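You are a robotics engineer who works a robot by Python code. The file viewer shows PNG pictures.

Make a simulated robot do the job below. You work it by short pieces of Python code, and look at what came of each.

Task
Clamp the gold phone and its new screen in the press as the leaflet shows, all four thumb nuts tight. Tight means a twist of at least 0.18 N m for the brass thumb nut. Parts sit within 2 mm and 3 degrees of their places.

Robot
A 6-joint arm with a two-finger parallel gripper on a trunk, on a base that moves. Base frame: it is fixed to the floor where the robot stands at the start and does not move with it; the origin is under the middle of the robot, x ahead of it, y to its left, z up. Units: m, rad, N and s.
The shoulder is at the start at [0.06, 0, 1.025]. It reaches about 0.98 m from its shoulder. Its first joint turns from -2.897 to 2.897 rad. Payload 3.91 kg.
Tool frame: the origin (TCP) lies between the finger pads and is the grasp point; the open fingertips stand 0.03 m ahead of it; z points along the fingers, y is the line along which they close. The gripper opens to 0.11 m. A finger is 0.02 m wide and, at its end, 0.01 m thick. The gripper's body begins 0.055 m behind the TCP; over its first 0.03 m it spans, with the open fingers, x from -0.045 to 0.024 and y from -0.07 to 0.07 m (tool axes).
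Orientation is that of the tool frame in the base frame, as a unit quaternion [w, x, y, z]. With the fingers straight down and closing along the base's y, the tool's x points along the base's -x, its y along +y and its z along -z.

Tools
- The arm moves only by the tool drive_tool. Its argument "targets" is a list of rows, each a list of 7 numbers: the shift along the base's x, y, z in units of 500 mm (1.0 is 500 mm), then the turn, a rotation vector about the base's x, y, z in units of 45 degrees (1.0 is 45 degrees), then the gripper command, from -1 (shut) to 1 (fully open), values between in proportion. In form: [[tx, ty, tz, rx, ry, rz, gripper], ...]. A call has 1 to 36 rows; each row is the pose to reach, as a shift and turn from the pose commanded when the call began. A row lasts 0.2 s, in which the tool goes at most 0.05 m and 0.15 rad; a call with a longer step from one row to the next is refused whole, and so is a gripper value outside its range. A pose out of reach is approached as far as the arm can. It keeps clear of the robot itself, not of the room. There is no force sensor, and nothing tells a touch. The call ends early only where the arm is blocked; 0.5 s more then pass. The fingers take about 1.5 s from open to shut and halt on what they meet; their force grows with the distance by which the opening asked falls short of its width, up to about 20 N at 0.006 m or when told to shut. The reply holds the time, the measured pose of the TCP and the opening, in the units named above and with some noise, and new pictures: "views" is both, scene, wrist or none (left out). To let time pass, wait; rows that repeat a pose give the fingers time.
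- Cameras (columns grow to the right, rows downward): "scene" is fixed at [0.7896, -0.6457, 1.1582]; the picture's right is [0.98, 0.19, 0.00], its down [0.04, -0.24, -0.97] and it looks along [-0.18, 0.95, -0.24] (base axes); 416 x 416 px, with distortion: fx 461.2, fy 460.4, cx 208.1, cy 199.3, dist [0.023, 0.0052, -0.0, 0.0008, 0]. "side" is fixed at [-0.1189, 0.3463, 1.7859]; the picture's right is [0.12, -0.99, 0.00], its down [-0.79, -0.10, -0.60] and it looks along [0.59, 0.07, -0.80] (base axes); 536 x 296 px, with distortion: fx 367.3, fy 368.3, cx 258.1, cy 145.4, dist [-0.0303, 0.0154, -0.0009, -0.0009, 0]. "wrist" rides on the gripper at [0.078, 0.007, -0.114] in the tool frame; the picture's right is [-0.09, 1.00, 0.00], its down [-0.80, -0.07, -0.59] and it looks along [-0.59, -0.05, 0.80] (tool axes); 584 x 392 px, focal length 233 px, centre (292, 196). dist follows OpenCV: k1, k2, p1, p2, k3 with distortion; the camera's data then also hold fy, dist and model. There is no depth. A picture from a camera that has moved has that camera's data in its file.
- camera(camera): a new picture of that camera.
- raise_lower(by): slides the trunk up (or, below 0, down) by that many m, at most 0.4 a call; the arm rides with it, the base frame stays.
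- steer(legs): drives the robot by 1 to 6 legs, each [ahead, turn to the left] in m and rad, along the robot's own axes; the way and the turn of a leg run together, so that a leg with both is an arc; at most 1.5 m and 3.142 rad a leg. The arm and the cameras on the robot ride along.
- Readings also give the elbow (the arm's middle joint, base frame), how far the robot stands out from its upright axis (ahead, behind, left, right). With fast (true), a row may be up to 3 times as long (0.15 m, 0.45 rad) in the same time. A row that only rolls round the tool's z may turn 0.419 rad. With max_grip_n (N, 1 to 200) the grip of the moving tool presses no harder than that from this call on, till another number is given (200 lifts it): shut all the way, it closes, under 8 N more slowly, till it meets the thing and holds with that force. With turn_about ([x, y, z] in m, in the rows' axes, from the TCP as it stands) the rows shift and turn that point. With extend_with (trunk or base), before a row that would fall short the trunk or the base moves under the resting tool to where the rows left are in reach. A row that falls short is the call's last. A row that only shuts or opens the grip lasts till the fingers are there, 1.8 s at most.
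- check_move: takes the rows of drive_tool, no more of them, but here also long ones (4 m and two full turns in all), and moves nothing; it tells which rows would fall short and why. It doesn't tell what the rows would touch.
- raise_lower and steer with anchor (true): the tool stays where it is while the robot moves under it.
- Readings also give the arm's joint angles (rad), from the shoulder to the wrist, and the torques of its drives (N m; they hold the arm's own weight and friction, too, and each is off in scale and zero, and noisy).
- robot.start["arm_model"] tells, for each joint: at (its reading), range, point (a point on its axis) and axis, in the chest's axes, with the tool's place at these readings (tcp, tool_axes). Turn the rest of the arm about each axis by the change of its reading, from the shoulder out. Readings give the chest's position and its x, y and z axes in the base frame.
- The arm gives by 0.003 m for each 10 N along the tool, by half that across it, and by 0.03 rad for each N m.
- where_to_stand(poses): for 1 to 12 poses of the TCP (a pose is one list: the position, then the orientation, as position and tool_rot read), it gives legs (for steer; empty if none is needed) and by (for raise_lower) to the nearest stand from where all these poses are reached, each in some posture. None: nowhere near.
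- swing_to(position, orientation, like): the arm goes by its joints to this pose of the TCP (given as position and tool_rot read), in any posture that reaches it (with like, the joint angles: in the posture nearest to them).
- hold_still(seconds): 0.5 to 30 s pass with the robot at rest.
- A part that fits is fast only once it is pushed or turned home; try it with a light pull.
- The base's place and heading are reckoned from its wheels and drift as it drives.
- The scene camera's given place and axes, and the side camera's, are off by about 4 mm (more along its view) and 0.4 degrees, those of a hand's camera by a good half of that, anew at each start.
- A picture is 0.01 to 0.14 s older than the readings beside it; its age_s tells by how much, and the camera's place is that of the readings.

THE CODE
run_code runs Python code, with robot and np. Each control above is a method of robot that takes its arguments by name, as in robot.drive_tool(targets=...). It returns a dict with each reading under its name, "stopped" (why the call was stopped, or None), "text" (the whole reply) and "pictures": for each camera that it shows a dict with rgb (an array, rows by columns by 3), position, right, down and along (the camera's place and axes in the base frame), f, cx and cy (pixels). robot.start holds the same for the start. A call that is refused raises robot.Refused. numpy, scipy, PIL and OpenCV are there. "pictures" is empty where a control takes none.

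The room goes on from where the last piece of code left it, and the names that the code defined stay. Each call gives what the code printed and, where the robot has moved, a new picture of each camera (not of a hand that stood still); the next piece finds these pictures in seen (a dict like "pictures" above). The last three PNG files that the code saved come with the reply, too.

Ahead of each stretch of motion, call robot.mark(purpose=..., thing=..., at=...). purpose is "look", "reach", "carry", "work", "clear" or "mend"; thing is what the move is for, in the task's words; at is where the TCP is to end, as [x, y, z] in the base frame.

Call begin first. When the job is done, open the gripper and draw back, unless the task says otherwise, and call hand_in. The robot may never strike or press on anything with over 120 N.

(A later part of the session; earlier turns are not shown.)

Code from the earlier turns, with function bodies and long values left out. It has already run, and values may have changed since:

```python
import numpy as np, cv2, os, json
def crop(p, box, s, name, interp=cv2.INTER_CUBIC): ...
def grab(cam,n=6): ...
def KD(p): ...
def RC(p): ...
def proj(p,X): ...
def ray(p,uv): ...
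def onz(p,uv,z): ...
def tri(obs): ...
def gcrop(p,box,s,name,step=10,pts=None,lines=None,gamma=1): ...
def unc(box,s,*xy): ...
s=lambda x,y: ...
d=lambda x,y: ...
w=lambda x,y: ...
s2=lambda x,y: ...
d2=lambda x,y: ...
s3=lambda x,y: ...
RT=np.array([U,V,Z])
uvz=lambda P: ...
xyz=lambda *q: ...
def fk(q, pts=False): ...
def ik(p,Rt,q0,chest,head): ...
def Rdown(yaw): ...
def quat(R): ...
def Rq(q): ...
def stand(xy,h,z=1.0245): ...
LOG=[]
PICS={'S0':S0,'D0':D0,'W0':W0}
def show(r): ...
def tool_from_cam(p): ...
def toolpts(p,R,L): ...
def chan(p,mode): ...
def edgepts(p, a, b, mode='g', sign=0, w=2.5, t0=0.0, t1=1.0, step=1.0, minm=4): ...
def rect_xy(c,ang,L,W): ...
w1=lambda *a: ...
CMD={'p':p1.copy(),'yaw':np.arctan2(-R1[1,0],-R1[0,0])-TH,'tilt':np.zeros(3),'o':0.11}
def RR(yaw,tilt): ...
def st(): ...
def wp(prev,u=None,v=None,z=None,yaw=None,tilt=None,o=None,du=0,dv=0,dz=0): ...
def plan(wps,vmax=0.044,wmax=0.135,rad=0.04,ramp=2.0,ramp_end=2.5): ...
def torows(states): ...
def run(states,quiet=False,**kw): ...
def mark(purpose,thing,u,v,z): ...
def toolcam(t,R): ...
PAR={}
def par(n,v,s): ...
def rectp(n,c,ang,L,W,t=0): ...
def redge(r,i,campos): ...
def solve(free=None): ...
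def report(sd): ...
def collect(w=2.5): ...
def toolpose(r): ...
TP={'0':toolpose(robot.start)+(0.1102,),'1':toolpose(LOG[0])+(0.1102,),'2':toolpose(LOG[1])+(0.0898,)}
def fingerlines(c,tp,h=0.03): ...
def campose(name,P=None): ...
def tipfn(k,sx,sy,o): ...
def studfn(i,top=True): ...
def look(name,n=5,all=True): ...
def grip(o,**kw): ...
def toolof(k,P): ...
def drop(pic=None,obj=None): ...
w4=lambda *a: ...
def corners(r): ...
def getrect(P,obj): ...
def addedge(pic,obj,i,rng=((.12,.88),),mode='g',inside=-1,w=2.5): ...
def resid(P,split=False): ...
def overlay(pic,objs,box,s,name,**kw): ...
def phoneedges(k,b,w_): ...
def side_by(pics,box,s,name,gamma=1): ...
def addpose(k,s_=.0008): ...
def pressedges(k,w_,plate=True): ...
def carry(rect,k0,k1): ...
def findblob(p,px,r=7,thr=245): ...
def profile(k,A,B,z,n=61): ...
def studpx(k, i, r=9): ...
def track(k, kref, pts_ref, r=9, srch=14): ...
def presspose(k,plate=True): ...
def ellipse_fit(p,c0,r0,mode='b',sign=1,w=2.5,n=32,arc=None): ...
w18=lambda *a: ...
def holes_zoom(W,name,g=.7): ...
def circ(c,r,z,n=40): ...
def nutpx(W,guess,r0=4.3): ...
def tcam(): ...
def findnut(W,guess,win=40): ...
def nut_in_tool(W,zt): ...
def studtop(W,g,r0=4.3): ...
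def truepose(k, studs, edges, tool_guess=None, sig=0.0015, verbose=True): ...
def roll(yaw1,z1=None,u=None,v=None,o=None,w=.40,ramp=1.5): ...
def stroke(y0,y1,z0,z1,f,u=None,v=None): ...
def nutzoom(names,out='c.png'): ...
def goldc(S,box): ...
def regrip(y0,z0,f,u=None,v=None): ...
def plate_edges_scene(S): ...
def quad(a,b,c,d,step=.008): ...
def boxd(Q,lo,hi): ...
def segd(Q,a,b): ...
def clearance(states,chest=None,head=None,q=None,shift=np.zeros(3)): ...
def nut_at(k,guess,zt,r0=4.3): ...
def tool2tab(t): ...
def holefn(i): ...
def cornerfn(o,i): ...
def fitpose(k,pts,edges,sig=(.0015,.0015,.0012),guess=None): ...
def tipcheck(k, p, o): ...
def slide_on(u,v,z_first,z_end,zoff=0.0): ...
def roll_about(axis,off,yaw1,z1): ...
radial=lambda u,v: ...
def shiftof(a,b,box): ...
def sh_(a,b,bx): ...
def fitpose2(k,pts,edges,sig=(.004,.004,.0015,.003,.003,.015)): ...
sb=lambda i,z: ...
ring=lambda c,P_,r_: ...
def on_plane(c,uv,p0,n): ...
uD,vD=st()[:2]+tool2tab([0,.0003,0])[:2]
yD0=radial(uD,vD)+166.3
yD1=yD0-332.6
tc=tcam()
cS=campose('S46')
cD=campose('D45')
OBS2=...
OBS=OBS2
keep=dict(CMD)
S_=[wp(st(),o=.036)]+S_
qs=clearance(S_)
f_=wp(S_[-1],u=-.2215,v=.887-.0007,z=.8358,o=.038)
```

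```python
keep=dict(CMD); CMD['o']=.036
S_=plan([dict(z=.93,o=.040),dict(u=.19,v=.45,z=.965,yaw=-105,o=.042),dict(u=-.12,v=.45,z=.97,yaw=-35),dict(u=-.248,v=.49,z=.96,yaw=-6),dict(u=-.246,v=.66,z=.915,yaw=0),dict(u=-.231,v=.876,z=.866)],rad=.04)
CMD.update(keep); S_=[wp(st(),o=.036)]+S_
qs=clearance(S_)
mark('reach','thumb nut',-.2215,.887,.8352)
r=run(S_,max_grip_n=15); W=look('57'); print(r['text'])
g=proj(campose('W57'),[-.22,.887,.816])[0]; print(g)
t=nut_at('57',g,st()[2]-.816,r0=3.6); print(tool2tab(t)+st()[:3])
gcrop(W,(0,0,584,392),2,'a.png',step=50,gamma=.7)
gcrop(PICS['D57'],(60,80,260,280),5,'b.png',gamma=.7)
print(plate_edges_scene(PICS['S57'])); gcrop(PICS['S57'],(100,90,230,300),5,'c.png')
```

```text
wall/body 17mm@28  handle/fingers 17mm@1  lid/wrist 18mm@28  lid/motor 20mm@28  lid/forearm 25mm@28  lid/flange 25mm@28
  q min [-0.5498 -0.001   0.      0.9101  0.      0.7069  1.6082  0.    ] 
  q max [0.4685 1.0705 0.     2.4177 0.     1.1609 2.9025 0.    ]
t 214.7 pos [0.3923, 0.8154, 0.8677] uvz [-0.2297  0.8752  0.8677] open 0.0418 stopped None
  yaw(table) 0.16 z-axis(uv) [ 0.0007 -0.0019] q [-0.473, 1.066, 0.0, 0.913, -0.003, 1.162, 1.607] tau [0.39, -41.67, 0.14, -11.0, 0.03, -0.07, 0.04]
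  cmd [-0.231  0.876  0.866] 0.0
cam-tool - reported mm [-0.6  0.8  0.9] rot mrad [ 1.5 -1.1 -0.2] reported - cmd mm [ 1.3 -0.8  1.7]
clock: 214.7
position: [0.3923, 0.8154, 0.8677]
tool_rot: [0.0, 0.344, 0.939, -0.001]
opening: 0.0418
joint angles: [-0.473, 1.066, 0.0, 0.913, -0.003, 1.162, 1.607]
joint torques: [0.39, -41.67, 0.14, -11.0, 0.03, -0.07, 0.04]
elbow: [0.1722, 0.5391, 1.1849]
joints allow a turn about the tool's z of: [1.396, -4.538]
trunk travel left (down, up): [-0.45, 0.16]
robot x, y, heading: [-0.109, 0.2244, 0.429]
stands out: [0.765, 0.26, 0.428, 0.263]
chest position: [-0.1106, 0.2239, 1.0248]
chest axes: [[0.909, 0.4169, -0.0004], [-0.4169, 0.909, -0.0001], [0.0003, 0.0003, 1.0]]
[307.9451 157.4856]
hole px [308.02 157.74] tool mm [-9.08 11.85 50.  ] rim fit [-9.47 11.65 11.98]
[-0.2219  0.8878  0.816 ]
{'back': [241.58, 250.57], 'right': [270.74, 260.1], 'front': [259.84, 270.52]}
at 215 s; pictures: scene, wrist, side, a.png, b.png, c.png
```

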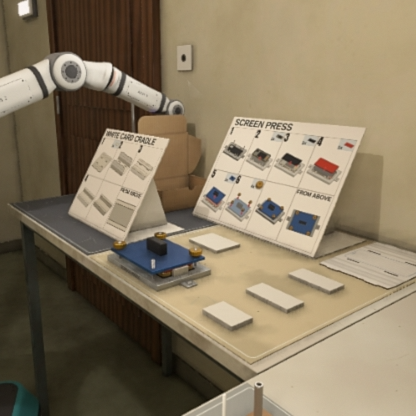

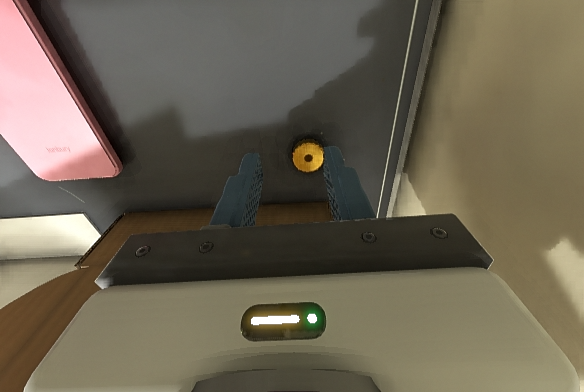

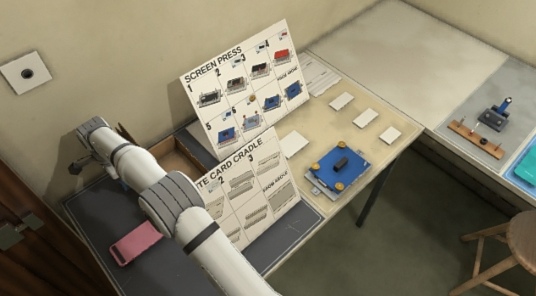

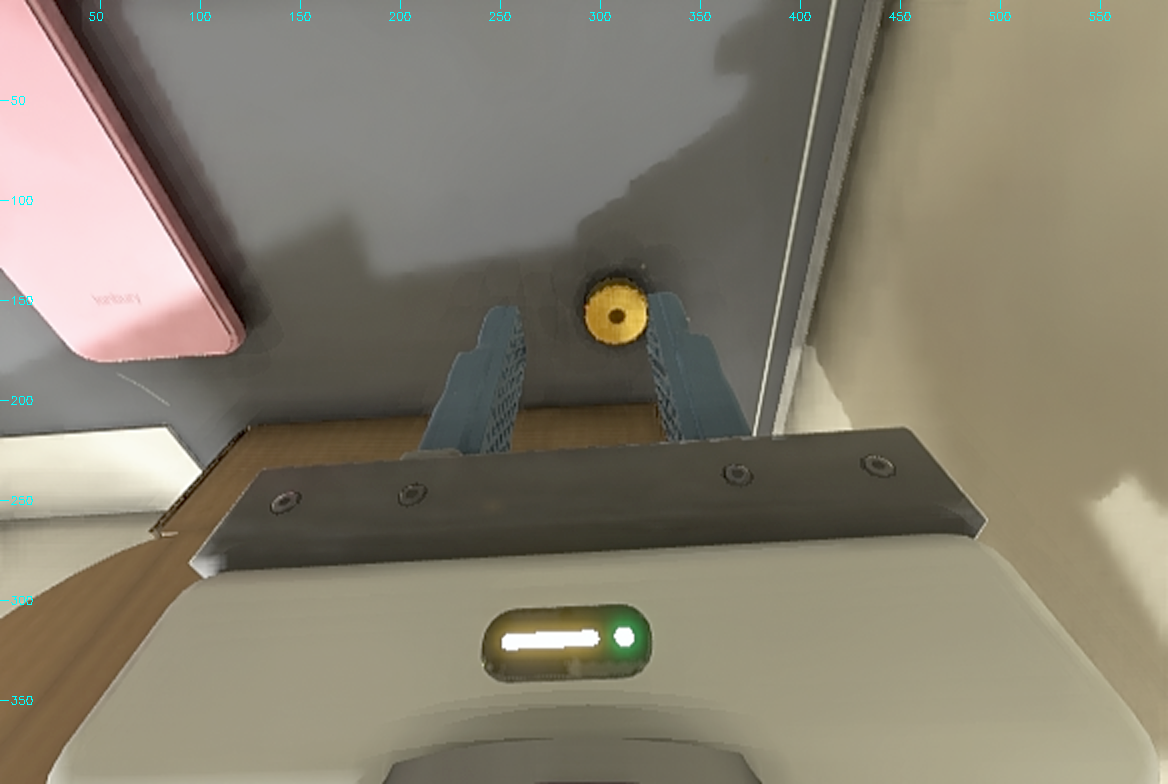

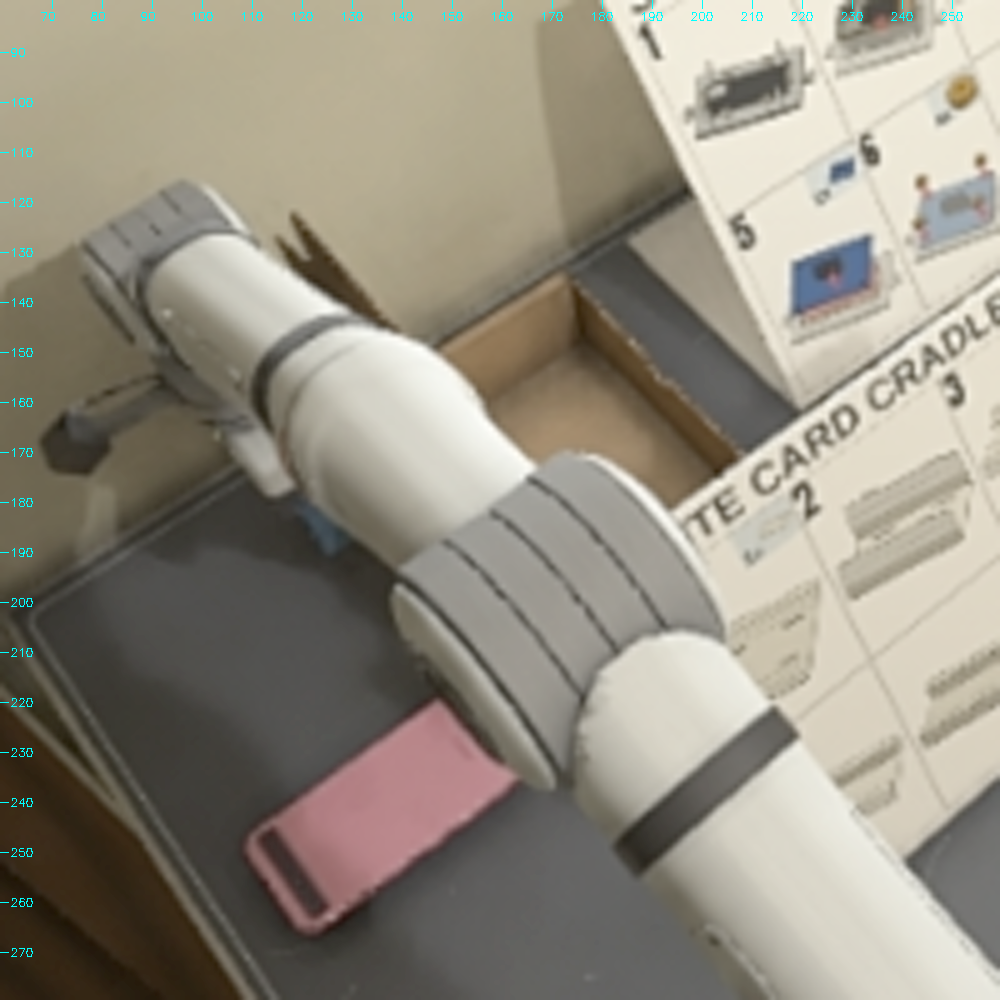

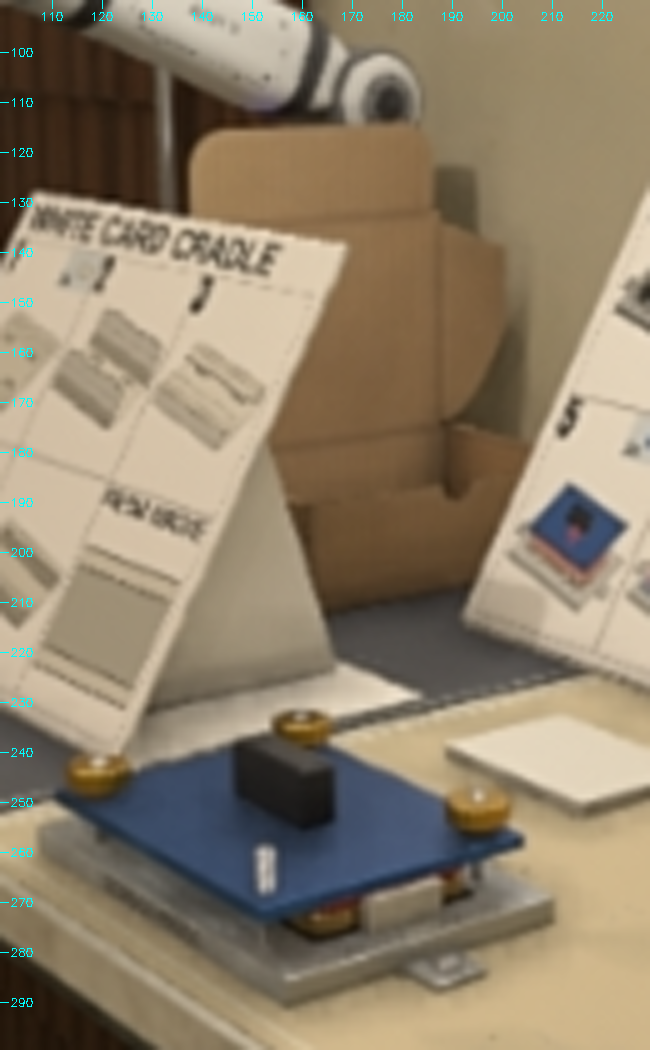

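```python
zt=.8668-.8045
print('lid foot',(onz(tc,[(125,213),(205,209),(325,202)],zt)*1000).round(1))
print('lid hinge',(onz(tc,[(76,265)],.8668-.866)*1000).round(1))
print('table back edge',(onz(tc,[(402,175),(438,20)],zt)*1000).round(1))
# wrist half width from the side picture
r=LOG[-1]; q,e,PP=ik(np.array(r['position']),Rq(r['tool_rot']),np.array(r['joint angles']),np.array(r['chest position']),np.arctan2(r['chest axes'][0][1],r['chest axes'][0][0])); PP=uvz(PP); wr=PP[5]+[.002,.005,0]; print(wr)
cD=campose('D57'); L=[proj(cD,[wr+[s_*h,.035*np.cos(a),.035*np.sin(a)] for a in np.linspace(0,6.29,30)]) for s_,h in((1,.04),(-1,.04))]
gcrop(PICS['D57'],(65,105,135,165),14,'a.png',lines=L,pts=proj(cD,[[-.164,.89,1.058],[-.164,.85,1.058]]),gamma=.8)
```

```text
lid foot [[ -60.5 -172.6   62.3]
 [ -62.5  -91.5   62.3]
 [ -64.2   26.3   62.3]]
lid hinge [[ -61.2 -176.5    0.8]]
table back edge [[-39.8  94.5  62.3]
 [ 70.3  95.2  62.3]]
[-0.2279  0.8806  1.0727]
at 215 s; pictures: a.png
```

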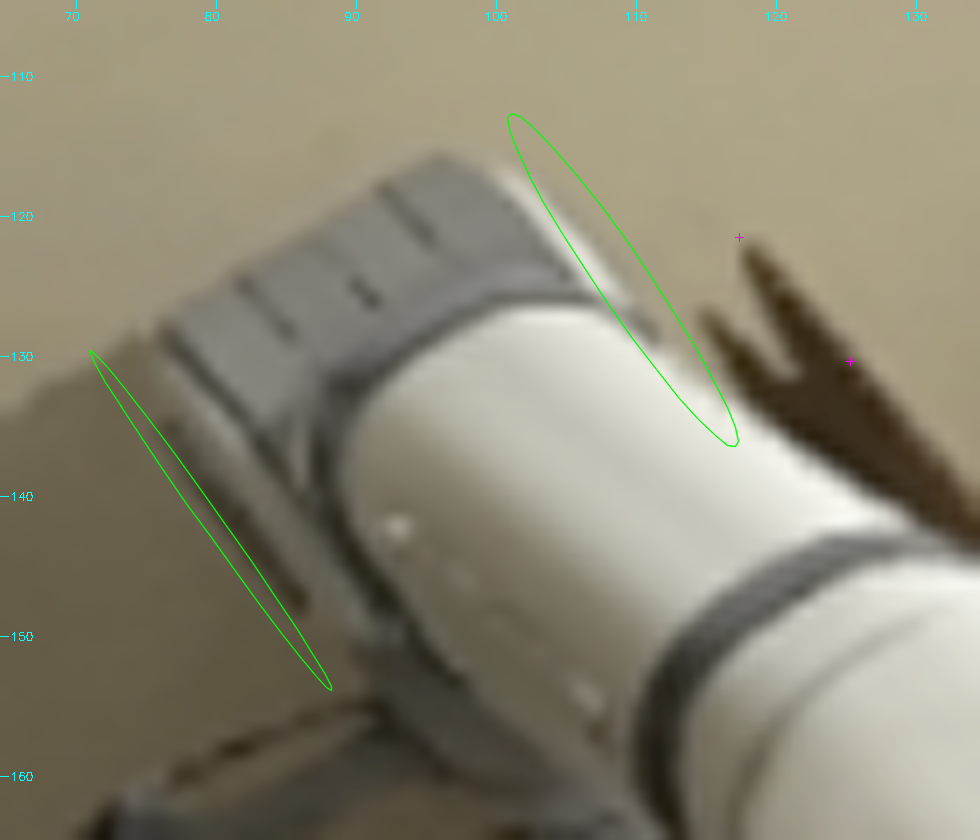

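```python
r=run(plan([dict(u=-.2221,v=.8877,z=.856),dict(z=.8352,o=.038)],vmax=.018,rad=.008,ramp=1,ramp_end=2)); W=look('58')
t=nut_at('58',(291.7,168),st()[2]-.816); gcrop(W,(240,120,345,215),8,'a.png')
gcrop(PICS['D58'],(65,105,175,205),8,'b.png',gamma=.8)
```

```text
t 215.7 pos [0.4058, 0.8194, 0.8359] uvz [-0.222   0.887   0.8359] open 0.0377 stopped None
  yaw(table) 0.16 z-axis(uv) [ 0.0007 -0.0019] q [-0.461, 1.148, 0.0, 0.831, -0.002, 1.162, 1.595] tau [0.18, -42.87, 0.15, -10.95, 0.04, -0.11, 0.06]
  cmd [-0.2221  0.8877  0.8352] 0.0
cam-tool - reported mm [-0.1  0.5  1.5] rot mrad [ 1.9 -1.9 -0.5] reported - cmd mm [ 0.1 -0.7  0.7]
hole px [291.29 168.3 ] tool mm [ 0.19 -0.46 19.2 ] rim fit [-0.01 -0.45 11.95]
at 216 s; pictures: scene, wrist, side, a.png, b.png
```

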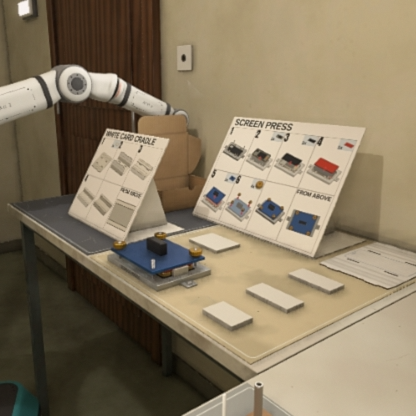

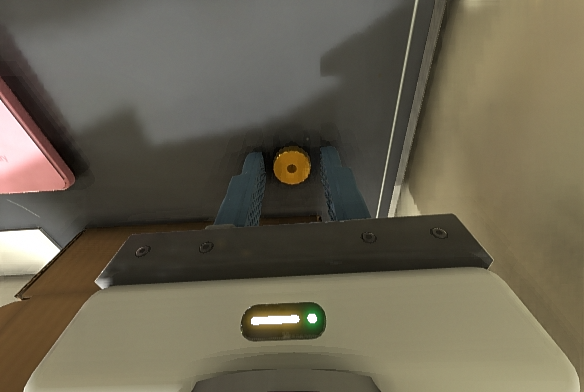

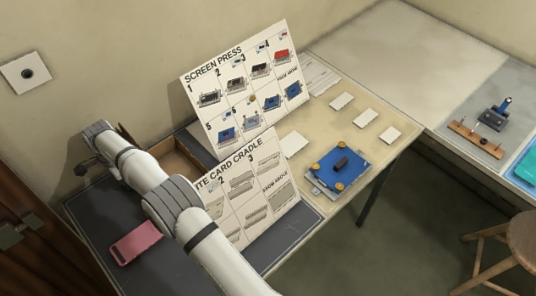

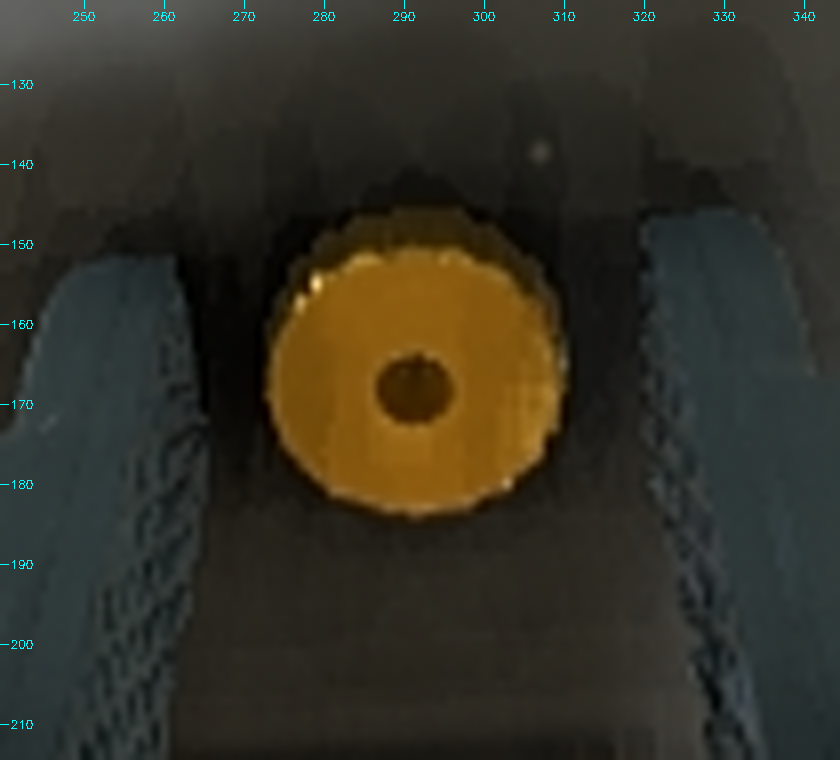

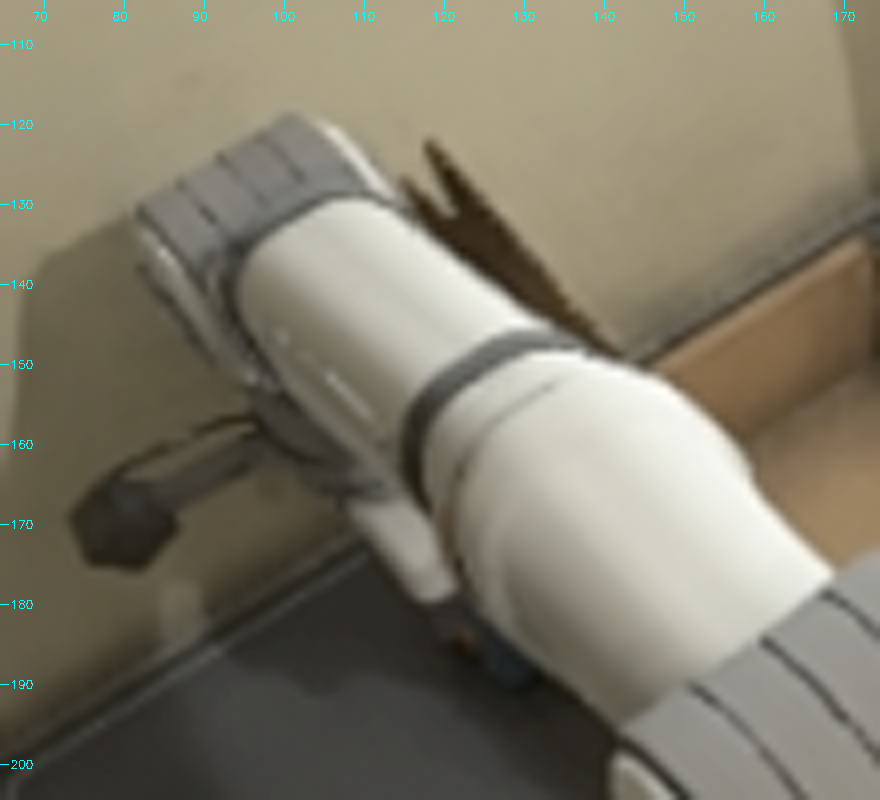

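```python
r=grip(0.0,max_grip_n=15); W=look('59',all=False); t59=nut_at('59',(291.7,168),.0192)
assert .023<r['opening']<.027
uB,vB=.3568,.4283; yB=radial(uB,vB)+166; print(yB)
S_=plan([dict(u=-.228,v=.882,z=.875),dict(u=-.25,v=.68,z=.92,yaw=3),dict(u=-.252,v=.50,z=.965,yaw=30),dict(u=-.12,v=.44,z=.97,yaw=66),dict(u=uB,v=vB,z=.935,yaw=yB-3),dict(z=.8875,yaw=yB)],rad=.04,vmax=.048,wmax=.145)
qs=clearance(S_); print(len(S_))
print(robot.check_move(targets=torows(S_[:36]))['text'])
```

```text
t 217.4 pos [0.4063, 0.8207, 0.8366] uvz [-0.2225  0.8883  0.8366] open 0.025 stopped None
  yaw(table) 0.16 z-axis(uv) [0. 0.] q [-0.461, 1.147, 0.0, 0.834, -0.003, 1.161, 1.595] tau [1.42, -38.94, 0.11, -8.98, -0.06, 0.13, 0.01]
  cmd [-0.2221  0.8877  0.8352] 0.0
cam-tool - reported mm [ 0.5 -0.6  1.8] rot mrad [ 1.5 -1.4  1.8] reported - cmd mm [-0.4  0.6  1.4]
hole px [291.96 169.3 ] tool mm [-0.6  -0.09 19.2 ] rim fit [-0.79 -0.12 12.02]
192.14805857819493
wall/body 7mm@0  lid/wrist 11mm@0  lid/motor 13mm@0  lid/forearm 16mm@0  lid/flange 18mm@0  handle/fingers 24mm@30
  q min [-0.5567 -0.0212  0.      0.8406  0.      0.7184 -2.8973  0.    ] 
  q max [0.6787 1.1307 0.     2.4375 0.     1.1702 1.602  0.    ]
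31
every row is in reach
at 217 s; pictures: scene, wrist, side
```

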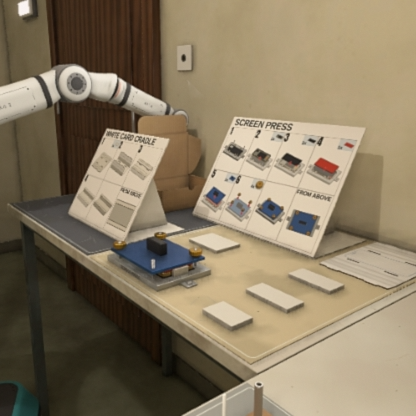

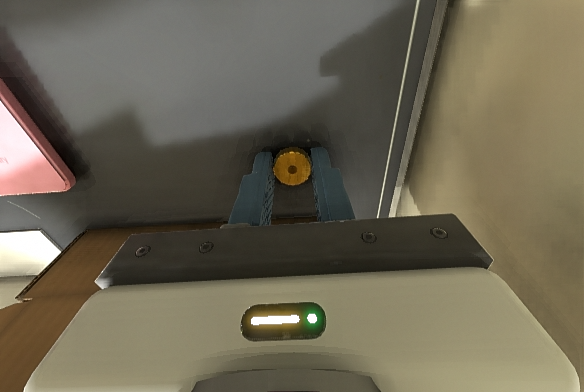

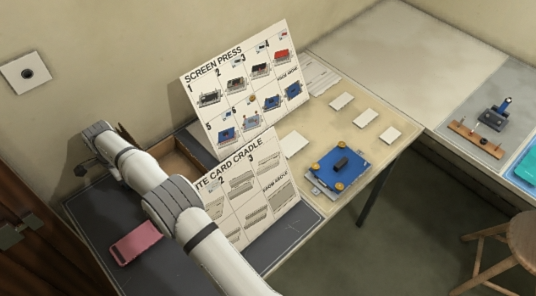

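```python
mark('carry','thumb nut',uB,vB,.8695)
r=run(S_); W=look('60'); t60=nut_at('60',(291.7,169),.0192)
par('e60',[0]*6,[.004,.004,.0015,.003,.003,.015]); PAR['e60'][:3]=st()[:3]-TP['60'][0]+[-.0005,.0038,0]
c=campose('W60'); P4=[proj(c,studfn(i)(PAR))[0] for i in range(4)]; print(P4)
gcrop(W,(0,0,584,260),2,'a.png',step=50,pts=P4)
gcrop(W,(265,120,320,190),12,'b.png',lines=[ring(c,sb(1,.8349),.003)],step=5)
print(plate_edges_scene(PICS['S60']))
```

```text
t 224.2 pos [0.5502, 0.0965, 0.8872] uvz [0.3565 0.4301 0.8872] open 0.025 stopped None
  yaw(table) 192.05 z-axis(uv) [ 0.0045 -0.    ] q [0.677, 0.773, 0.0, 1.443, -0.003, 0.923, -2.894] tau [0.33, -35.77, 0.15, -9.89, 0.05, -0.06, 0.06]
  cmd [0.3568 0.4283 0.8875] 192.15
cam-tool - reported mm [-0.  -0.3  0.2] rot mrad [-1.7  0.7 -0.5] reported - cmd mm [-0.3  1.8 -0.3]
hole px [291.86 169.42] tool mm [-0.69 -0.16 19.2 ] rim fit [-0.68 -0.2  11.97]
[array([276.615 , 264.7064]), array([291.9832, 156.6643]), array([153.6914, 140.6312]), array([181.0164, 257.1103])]
{'back': [241.58, 250.51], 'right': [270.75, 260.11], 'front': [259.9, 270.48]}
at 224 s; pictures: scene, wrist, side, a.png, b.png
```

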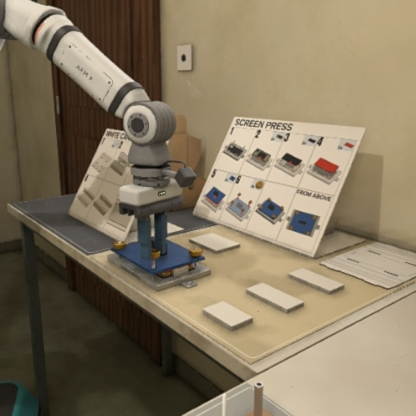

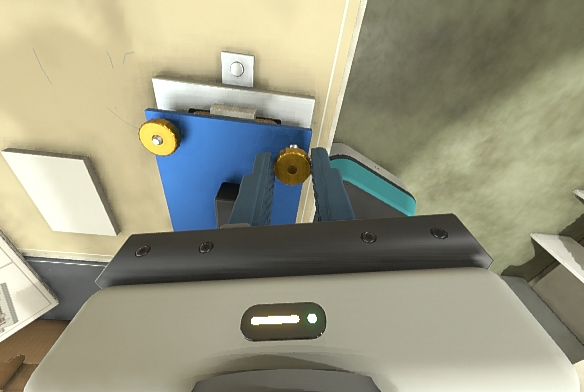

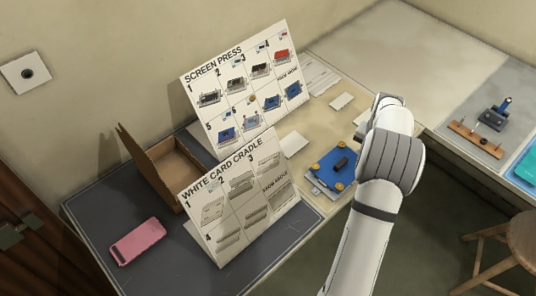

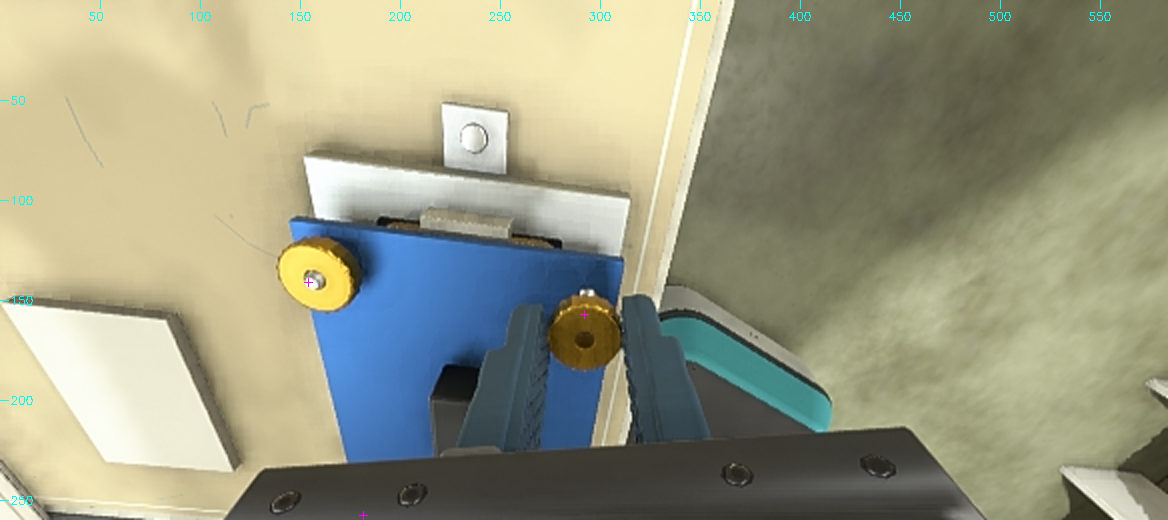

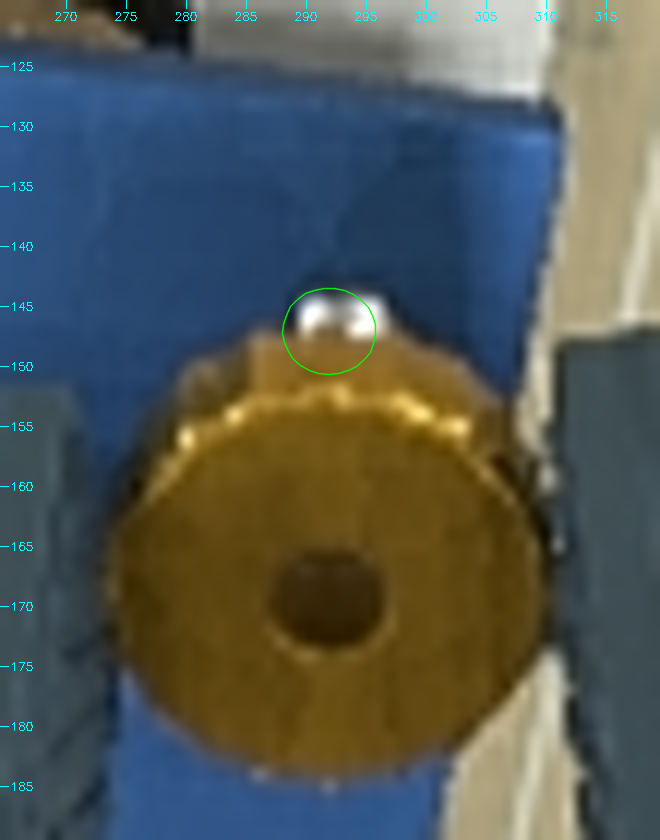

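```python
gcrop(W,(140,120,180,160),14,'a.png',step=5)
p,R=fitpose2('60',[(studfn(2),(155.2,141.0),.7),(lambda P:sb(1,.8349),(293.0,147.1),.4)],[('plt',2,(.25,.6),'rb',-1),('plt',1,(.1,.95),'rb',-1),('plt',0,(.5,.7),'rb',-1)])
sB=(studfn(1)(PAR)-p)@R; print('stud B in tool',sB*1000, 'shift',tool2tab([sB[0]-t60[0],sB[1]-t60[1],0])*1000)
```

```text
true tool [0.3571 0.4326 0.8877] true-cmd mm [0.3 4.3 0.2] rot [-1.6 -1.  -8.7] res [0.03, -0.1, -0.04] [[-0.3, 2.0], [-0.7, 1.1]]
stud B in tool [-1.1098  0.2428 36.6104] shift [-0.3286 -0.4859  0.    ]
at 224 s; pictures: a.png
```

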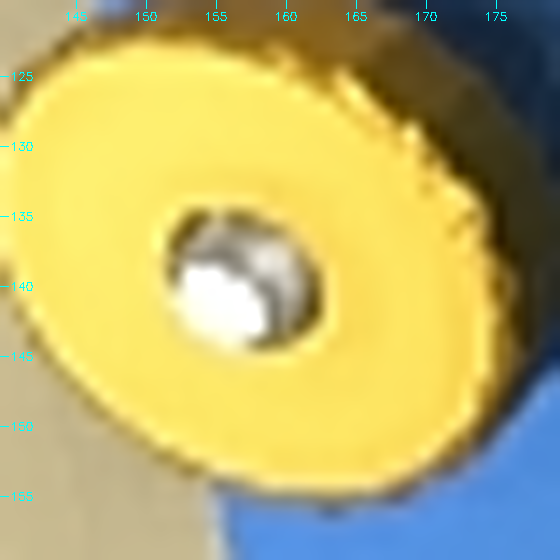

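```python
d_=tool2tab([.0003,.0007,0]); uB,vB=st()[:2]+d_[:2]
a=wp(st(),u=uB,v=vB)
r=run([wp(a,z=.8868),wp(a,z=.8845),wp(a,z=.8815),wp(a,z=.878)])
if r['position'][2]-.878<.0026: r=run(plan([dict(z=.8697)],vmax=.004,ramp=1,ramp_end=1.5))
W=look('61'); print(plate_edges_scene(PICS['S61'])); gcrop(W,(265,135,320,195),12,'c.png',step=5)
gcrop(PICS['S61'],(100,215,230,300),8,'b.png')
```

```text
t 225.3 pos [0.5493, 0.0934, 0.8779] uvz [0.3578 0.4271 0.8779] open 0.025 stopped None
  yaw(table) 192.05 z-axis(uv) [ 0.0089 -0.0001] q [0.679, 0.782, 0.0, 1.452, -0.005, 0.901, -2.892] tau [-0.68, -34.31, 0.25, -7.48, 0.18, 0.48, 0.04]
  cmd [0.3572 0.4277 0.878 ] 192.15
t 226.1 pos [0.548, 0.0941, 0.8721] uvz [0.3563 0.4268 0.8721] open 0.025 stopped None
  yaw(table) 192.16 z-axis(uv) [ 0.0089 -0.    ] q [0.681, 0.792, 0.0, 1.452, -0.002, 0.89, -2.896] tau [1.54, -30.14, 0.13, -4.79, -0.16, 0.69, 0.0]
  cmd [0.3572 0.4277 0.8697] 192.15
cam-tool - reported mm [ 2.  -0.1  1.3] rot mrad [ 0.9  0.3 -0.1] reported - cmd mm [-0.9 -0.8  2.4]
{'back': [241.57, 250.46], 'right': [270.79, 260.05], 'front': [259.82, 270.93]}
at 226 s; pictures: scene, wrist, side, c.png, b.png
```

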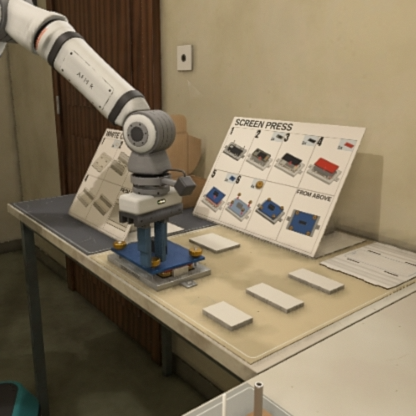

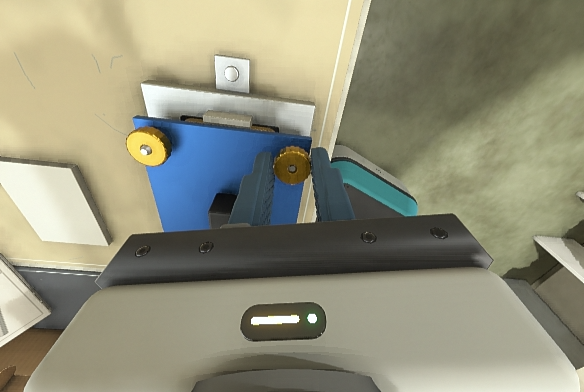

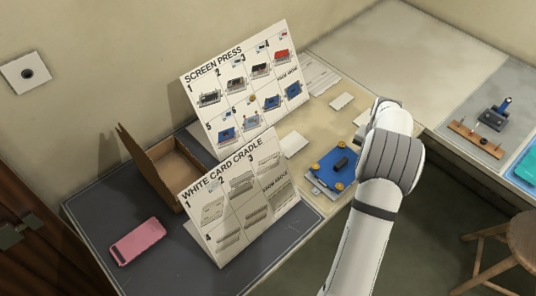

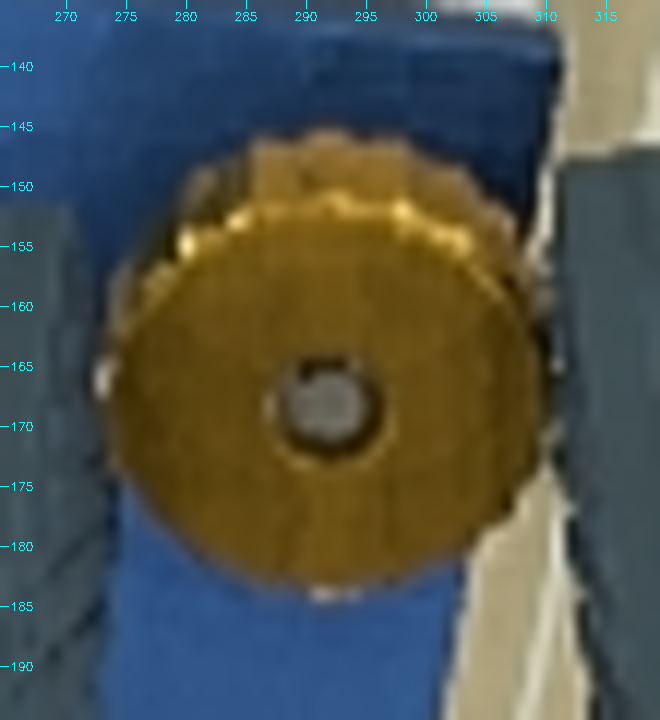

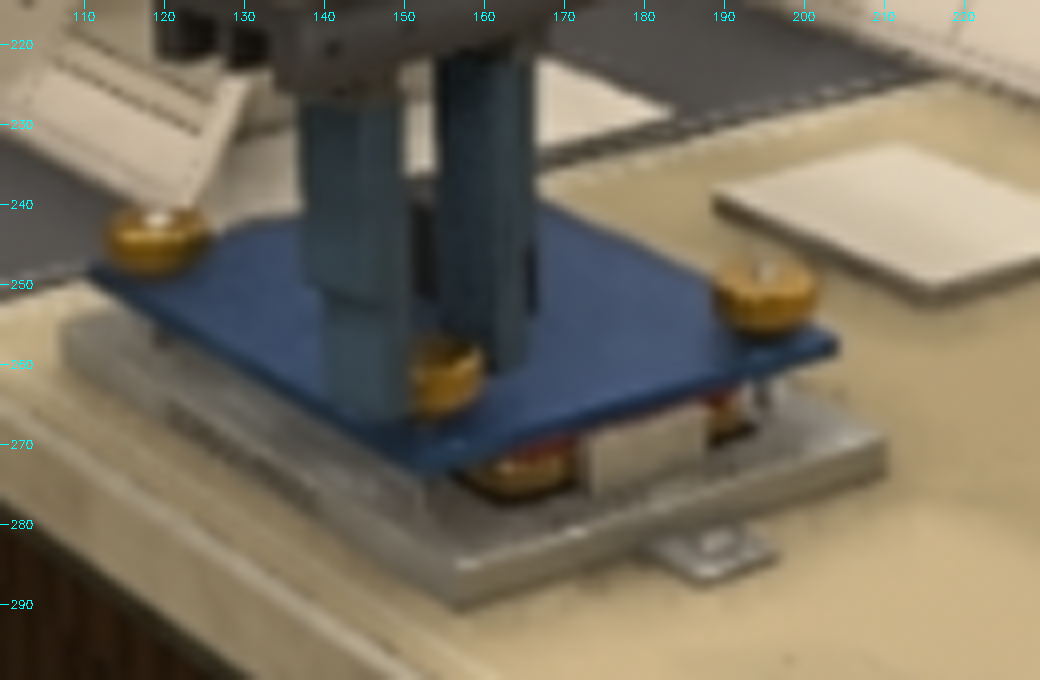

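```python
yB0=radial(uB,vB)+166.3; yB1=yB0-332.6; print(yB0,yB1)
mark('work','thumb nut',uB,vB,.867)
r=run(roll(yB1,z1=.8692)); look('62',all=False)
r=stroke(yB0,yB1,.8697,.8687,12); look('63',all=False)
r=stroke(yB0,yB1,.8687,.8677,12); W=look('64'); print(plate_edges_scene(PICS['S64']))
side_by([PICS['W62'],PICS['W63'],PICS['W64']],(268,140,316,190),9,'a.png')
gcrop(PICS['S64'],(100,215,230,300),8,'b.png')
```

```text
192.37913266679195 -140.22086733320808
t 229.9 pos [0.5485, 0.0941, 0.8709] uvz [0.3567 0.4272 0.8709] open 0.0245 stopped None
  yaw(table) 219.94 z-axis(uv) [0.0059 0.0023] q [0.681, 0.792, 0.0, 1.454, 0.002, 0.888, 2.897] tau [1.17, -32.2, 0.19, -6.68, -0.02, 0.45, 0.04]
  cmd [0.3572 0.4277 0.8692] -140.22
cam-tool - reported mm [-0.1  0.7  1. ] rot mrad [0.  0.5 2.5] reported - cmd mm [-0.5 -0.5  1.7]
t 238.9 pos [0.5477, 0.0947, 0.8712] uvz [0.3557 0.4271 0.8712] open 0.0245 stopped None
  yaw(table) 219.71 z-axis(uv) [ 0.0013 -0.0015] q [0.681, 0.796, 0.0, 1.454, -0.002, 0.892, 2.904] tau [1.91, -34.47, 0.16, -11.08, -0.14, -0.28, 0.06]
  cmd [0.3572 0.4277 0.8687] -140.22
cam-tool - reported mm [ 0.1 -0.6 -1.1] rot mrad [-2.9  2.   1.7] reported - cmd mm [-1.5 -0.6  2.5]
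t 247.6 pos [0.5476, 0.0933, 0.8695] uvz [0.3565 0.426  0.8695] open 0.0245 stopped None
  yaw(table) 219.6 z-axis(uv) [-0.0033 -0.0054] q [0.681, 0.799, 0.0, 1.452, -0.003, 0.894, 2.908] tau [1.7, -34.74, 0.21, -10.85, -0.19, -0.3, 0.05]
  cmd [0.3572 0.4277 0.8677] -140.22
cam-tool - reported mm [-0.9  0.5  1.2] rot mrad [ 1.1 -1.8  1.5] reported - cmd mm [-0.7 -1.7  1.8]
{'back': [241.51, 250.74], 'right': [270.81, 260.11], 'front': [259.75, 270.95]}
at 248 s; pictures: scene, wrist, side, a.png, b.png
```

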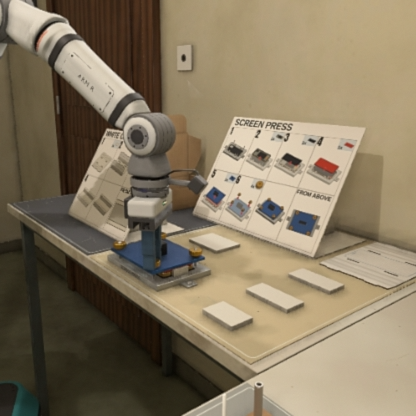

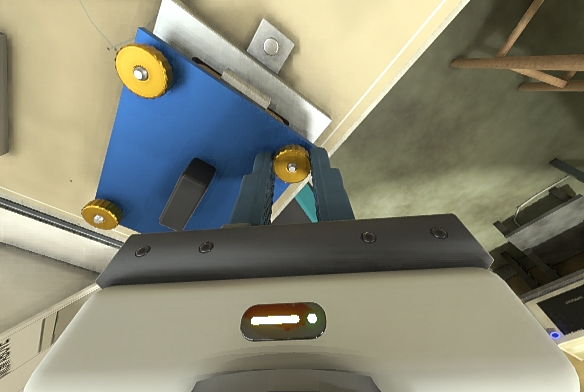

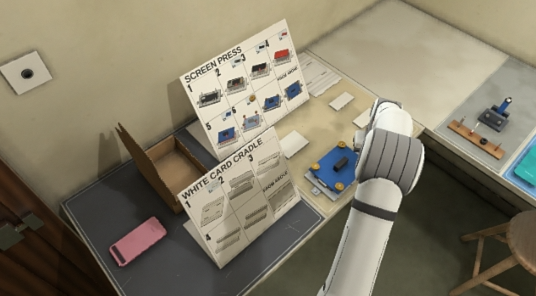

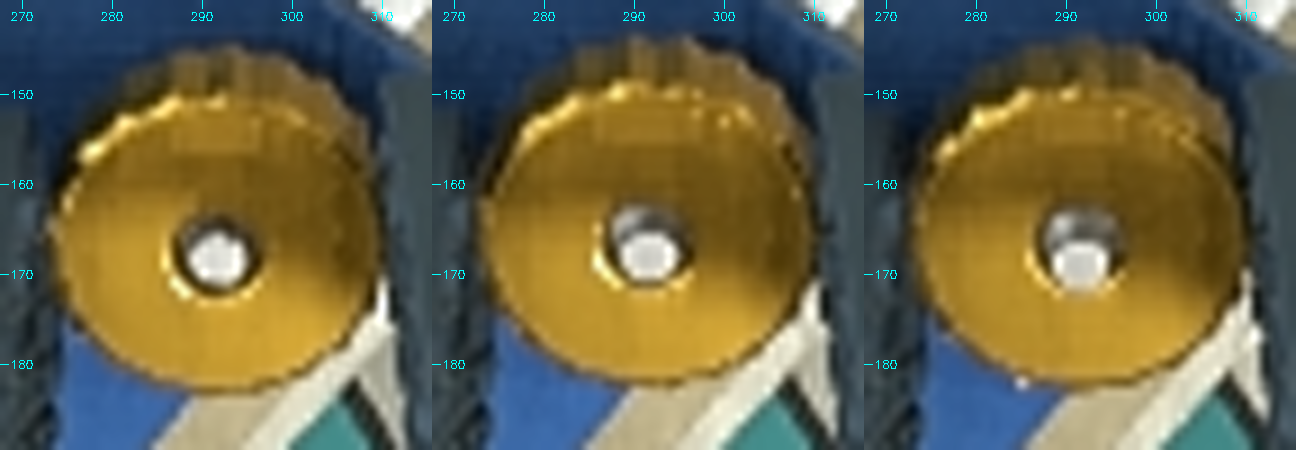

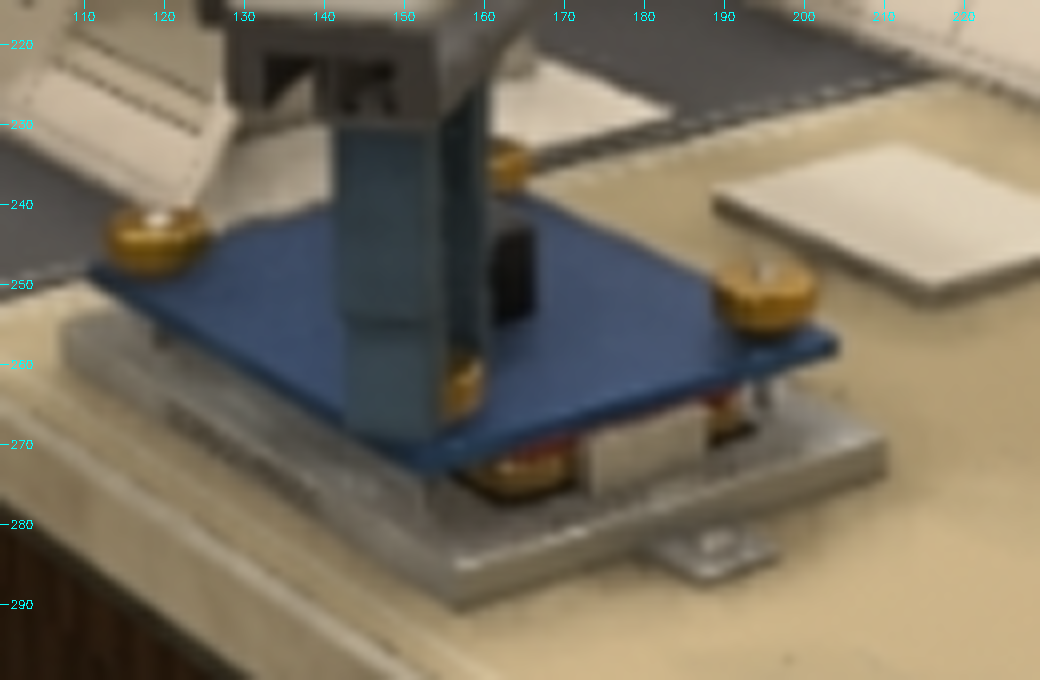

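```python
uB,vB=uB-.0002,vB+.0004
tau=lambda r:r['joint torques'][-1]
r=regrip(yB0,.8675,20,u=uB,v=vB); look('65',n=3,all=False)
r=run(roll(yB0-240,z1=.8669)); W=look('66'); print(plate_edges_scene(PICS['S66']))
side_by([PICS['W65'],PICS['W66']],(268,140,316,190),9,'a.png')
```

```text
t 252.5 pos [0.5484, 0.0948, 0.868] uvz [0.3562 0.4276 0.868 ] open 0.0244 stopped None
  yaw(table) 192.38 z-axis(uv) [0. 0.] q [0.681, 0.798, 0.0, 1.457, 0.0, 0.885, -2.901] tau [1.16, -35.39, 0.21, -9.52, -0.13, -0.02, 0.04]
  cmd [0.357  0.4281 0.8675] 192.38
cam-tool - reported mm [-1.  -0.3 -0.4] rot mrad [ 1.4 -2.3 -2.9] reported - cmd mm [-0.9 -0.5  0.5]
t 255.3 pos [0.5492, 0.0929, 0.8661] uvz [0.358  0.4267 0.8661] open 0.0243 stopped None
  yaw(table) -47.49 z-axis(uv) [ 0.006  -0.0004] q [0.681, 0.798, 0.0, 1.459, -0.007, 0.88, 1.29] tau [-1.52, -35.41, 0.22, -7.9, 0.46, 0.58, 0.0]
  cmd [0.357  0.4281 0.8669] -47.62
cam-tool - reported mm [-1.2  0.   1. ] rot mrad [-1.2 -0.7 -1.3] reported - cmd mm [ 1.  -1.4 -0.8]
{'back': [241.61, 250.5], 'right': [270.8, 260.1], 'front': [259.86, 271.17]}
at 255 s; pictures: scene, wrist, side, a.png
```

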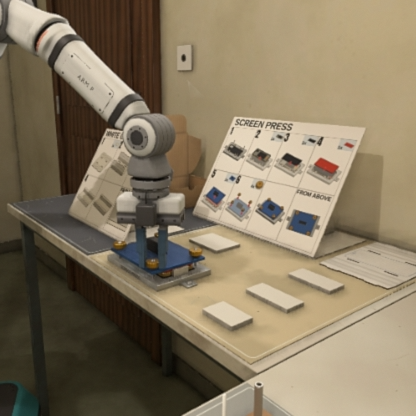

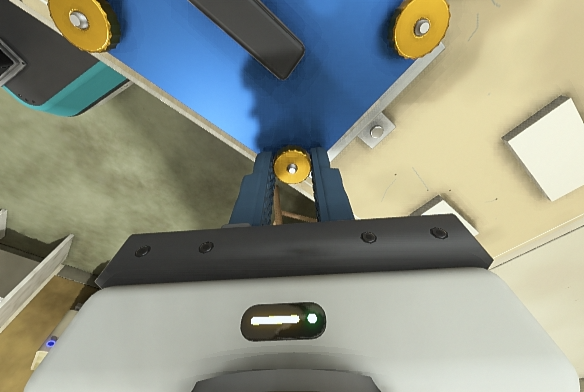

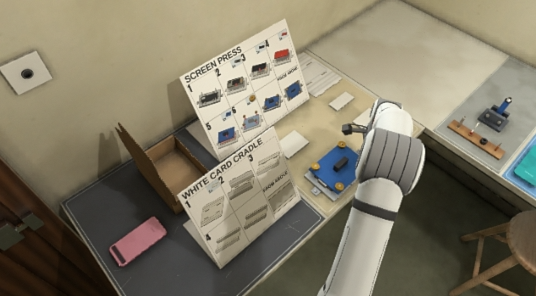

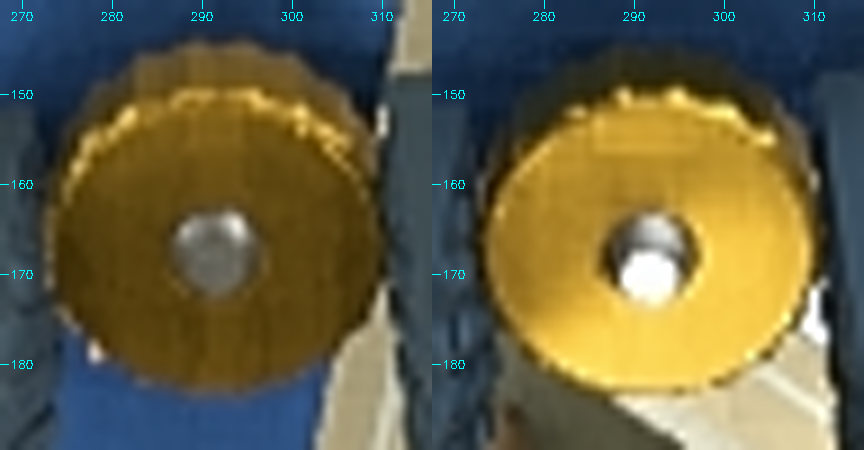

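```python
def step_turn(deg):
    a=st(); n=max(2,int(np.ceil(deg/16))); b=wp(a,yaw=np.degrees(a[3])-deg,dz=-deg/360*.001)
    r=run([a+(b-a)*(i+1)/n for i in range(n)],quiet=True)
    print('yaw',round(np.degrees(CMD['yaw']),1),'q6',r['joint angles'][-1],'tau',r['joint torques'],'open',r['opening']); return r
k=0
while np.degrees(CMD['yaw'])>yB1+1:
    r=step_turn(min(31,np.degrees(CMD['yaw'])-yB1)); k+=1; PICS['W67_%d'%k]=grab('wrist',3)
    if abs(tau(r))>.11: break
W=look('67'); print(plate_edges_scene(PICS['S67']))
side_by([PICS['W67_%d'%i] for i in range(1,k+1)],(268,140,316,190),9,'a.png')
```

```text
yaw -78.6 q6 1.833 tau [-0.99, -37.17, 0.19, -10.11, 0.38, -0.09, 0.07] open 0.0243
yaw -109.6 q6 2.372 tau [-0.68, -37.24, 0.17, -12.88, 0.14, -0.49, 0.03] open 0.0243
yaw -140.2 q6 2.902 tau [1.11, -39.52, 0.11, -14.5, -0.01, -0.81, 0.08] open 0.0243
cam-tool - reported mm [-0.2  1.   2.8] rot mrad [-1.5 -2.5 -0.6] reported - cmd mm [-0.6 -2.2 -1.1]
{'back': [241.55, 250.51], 'right': [270.79, 260.2], 'front': [259.91, 271.19]}
at 258 s; pictures: scene, wrist, side, a.png
```

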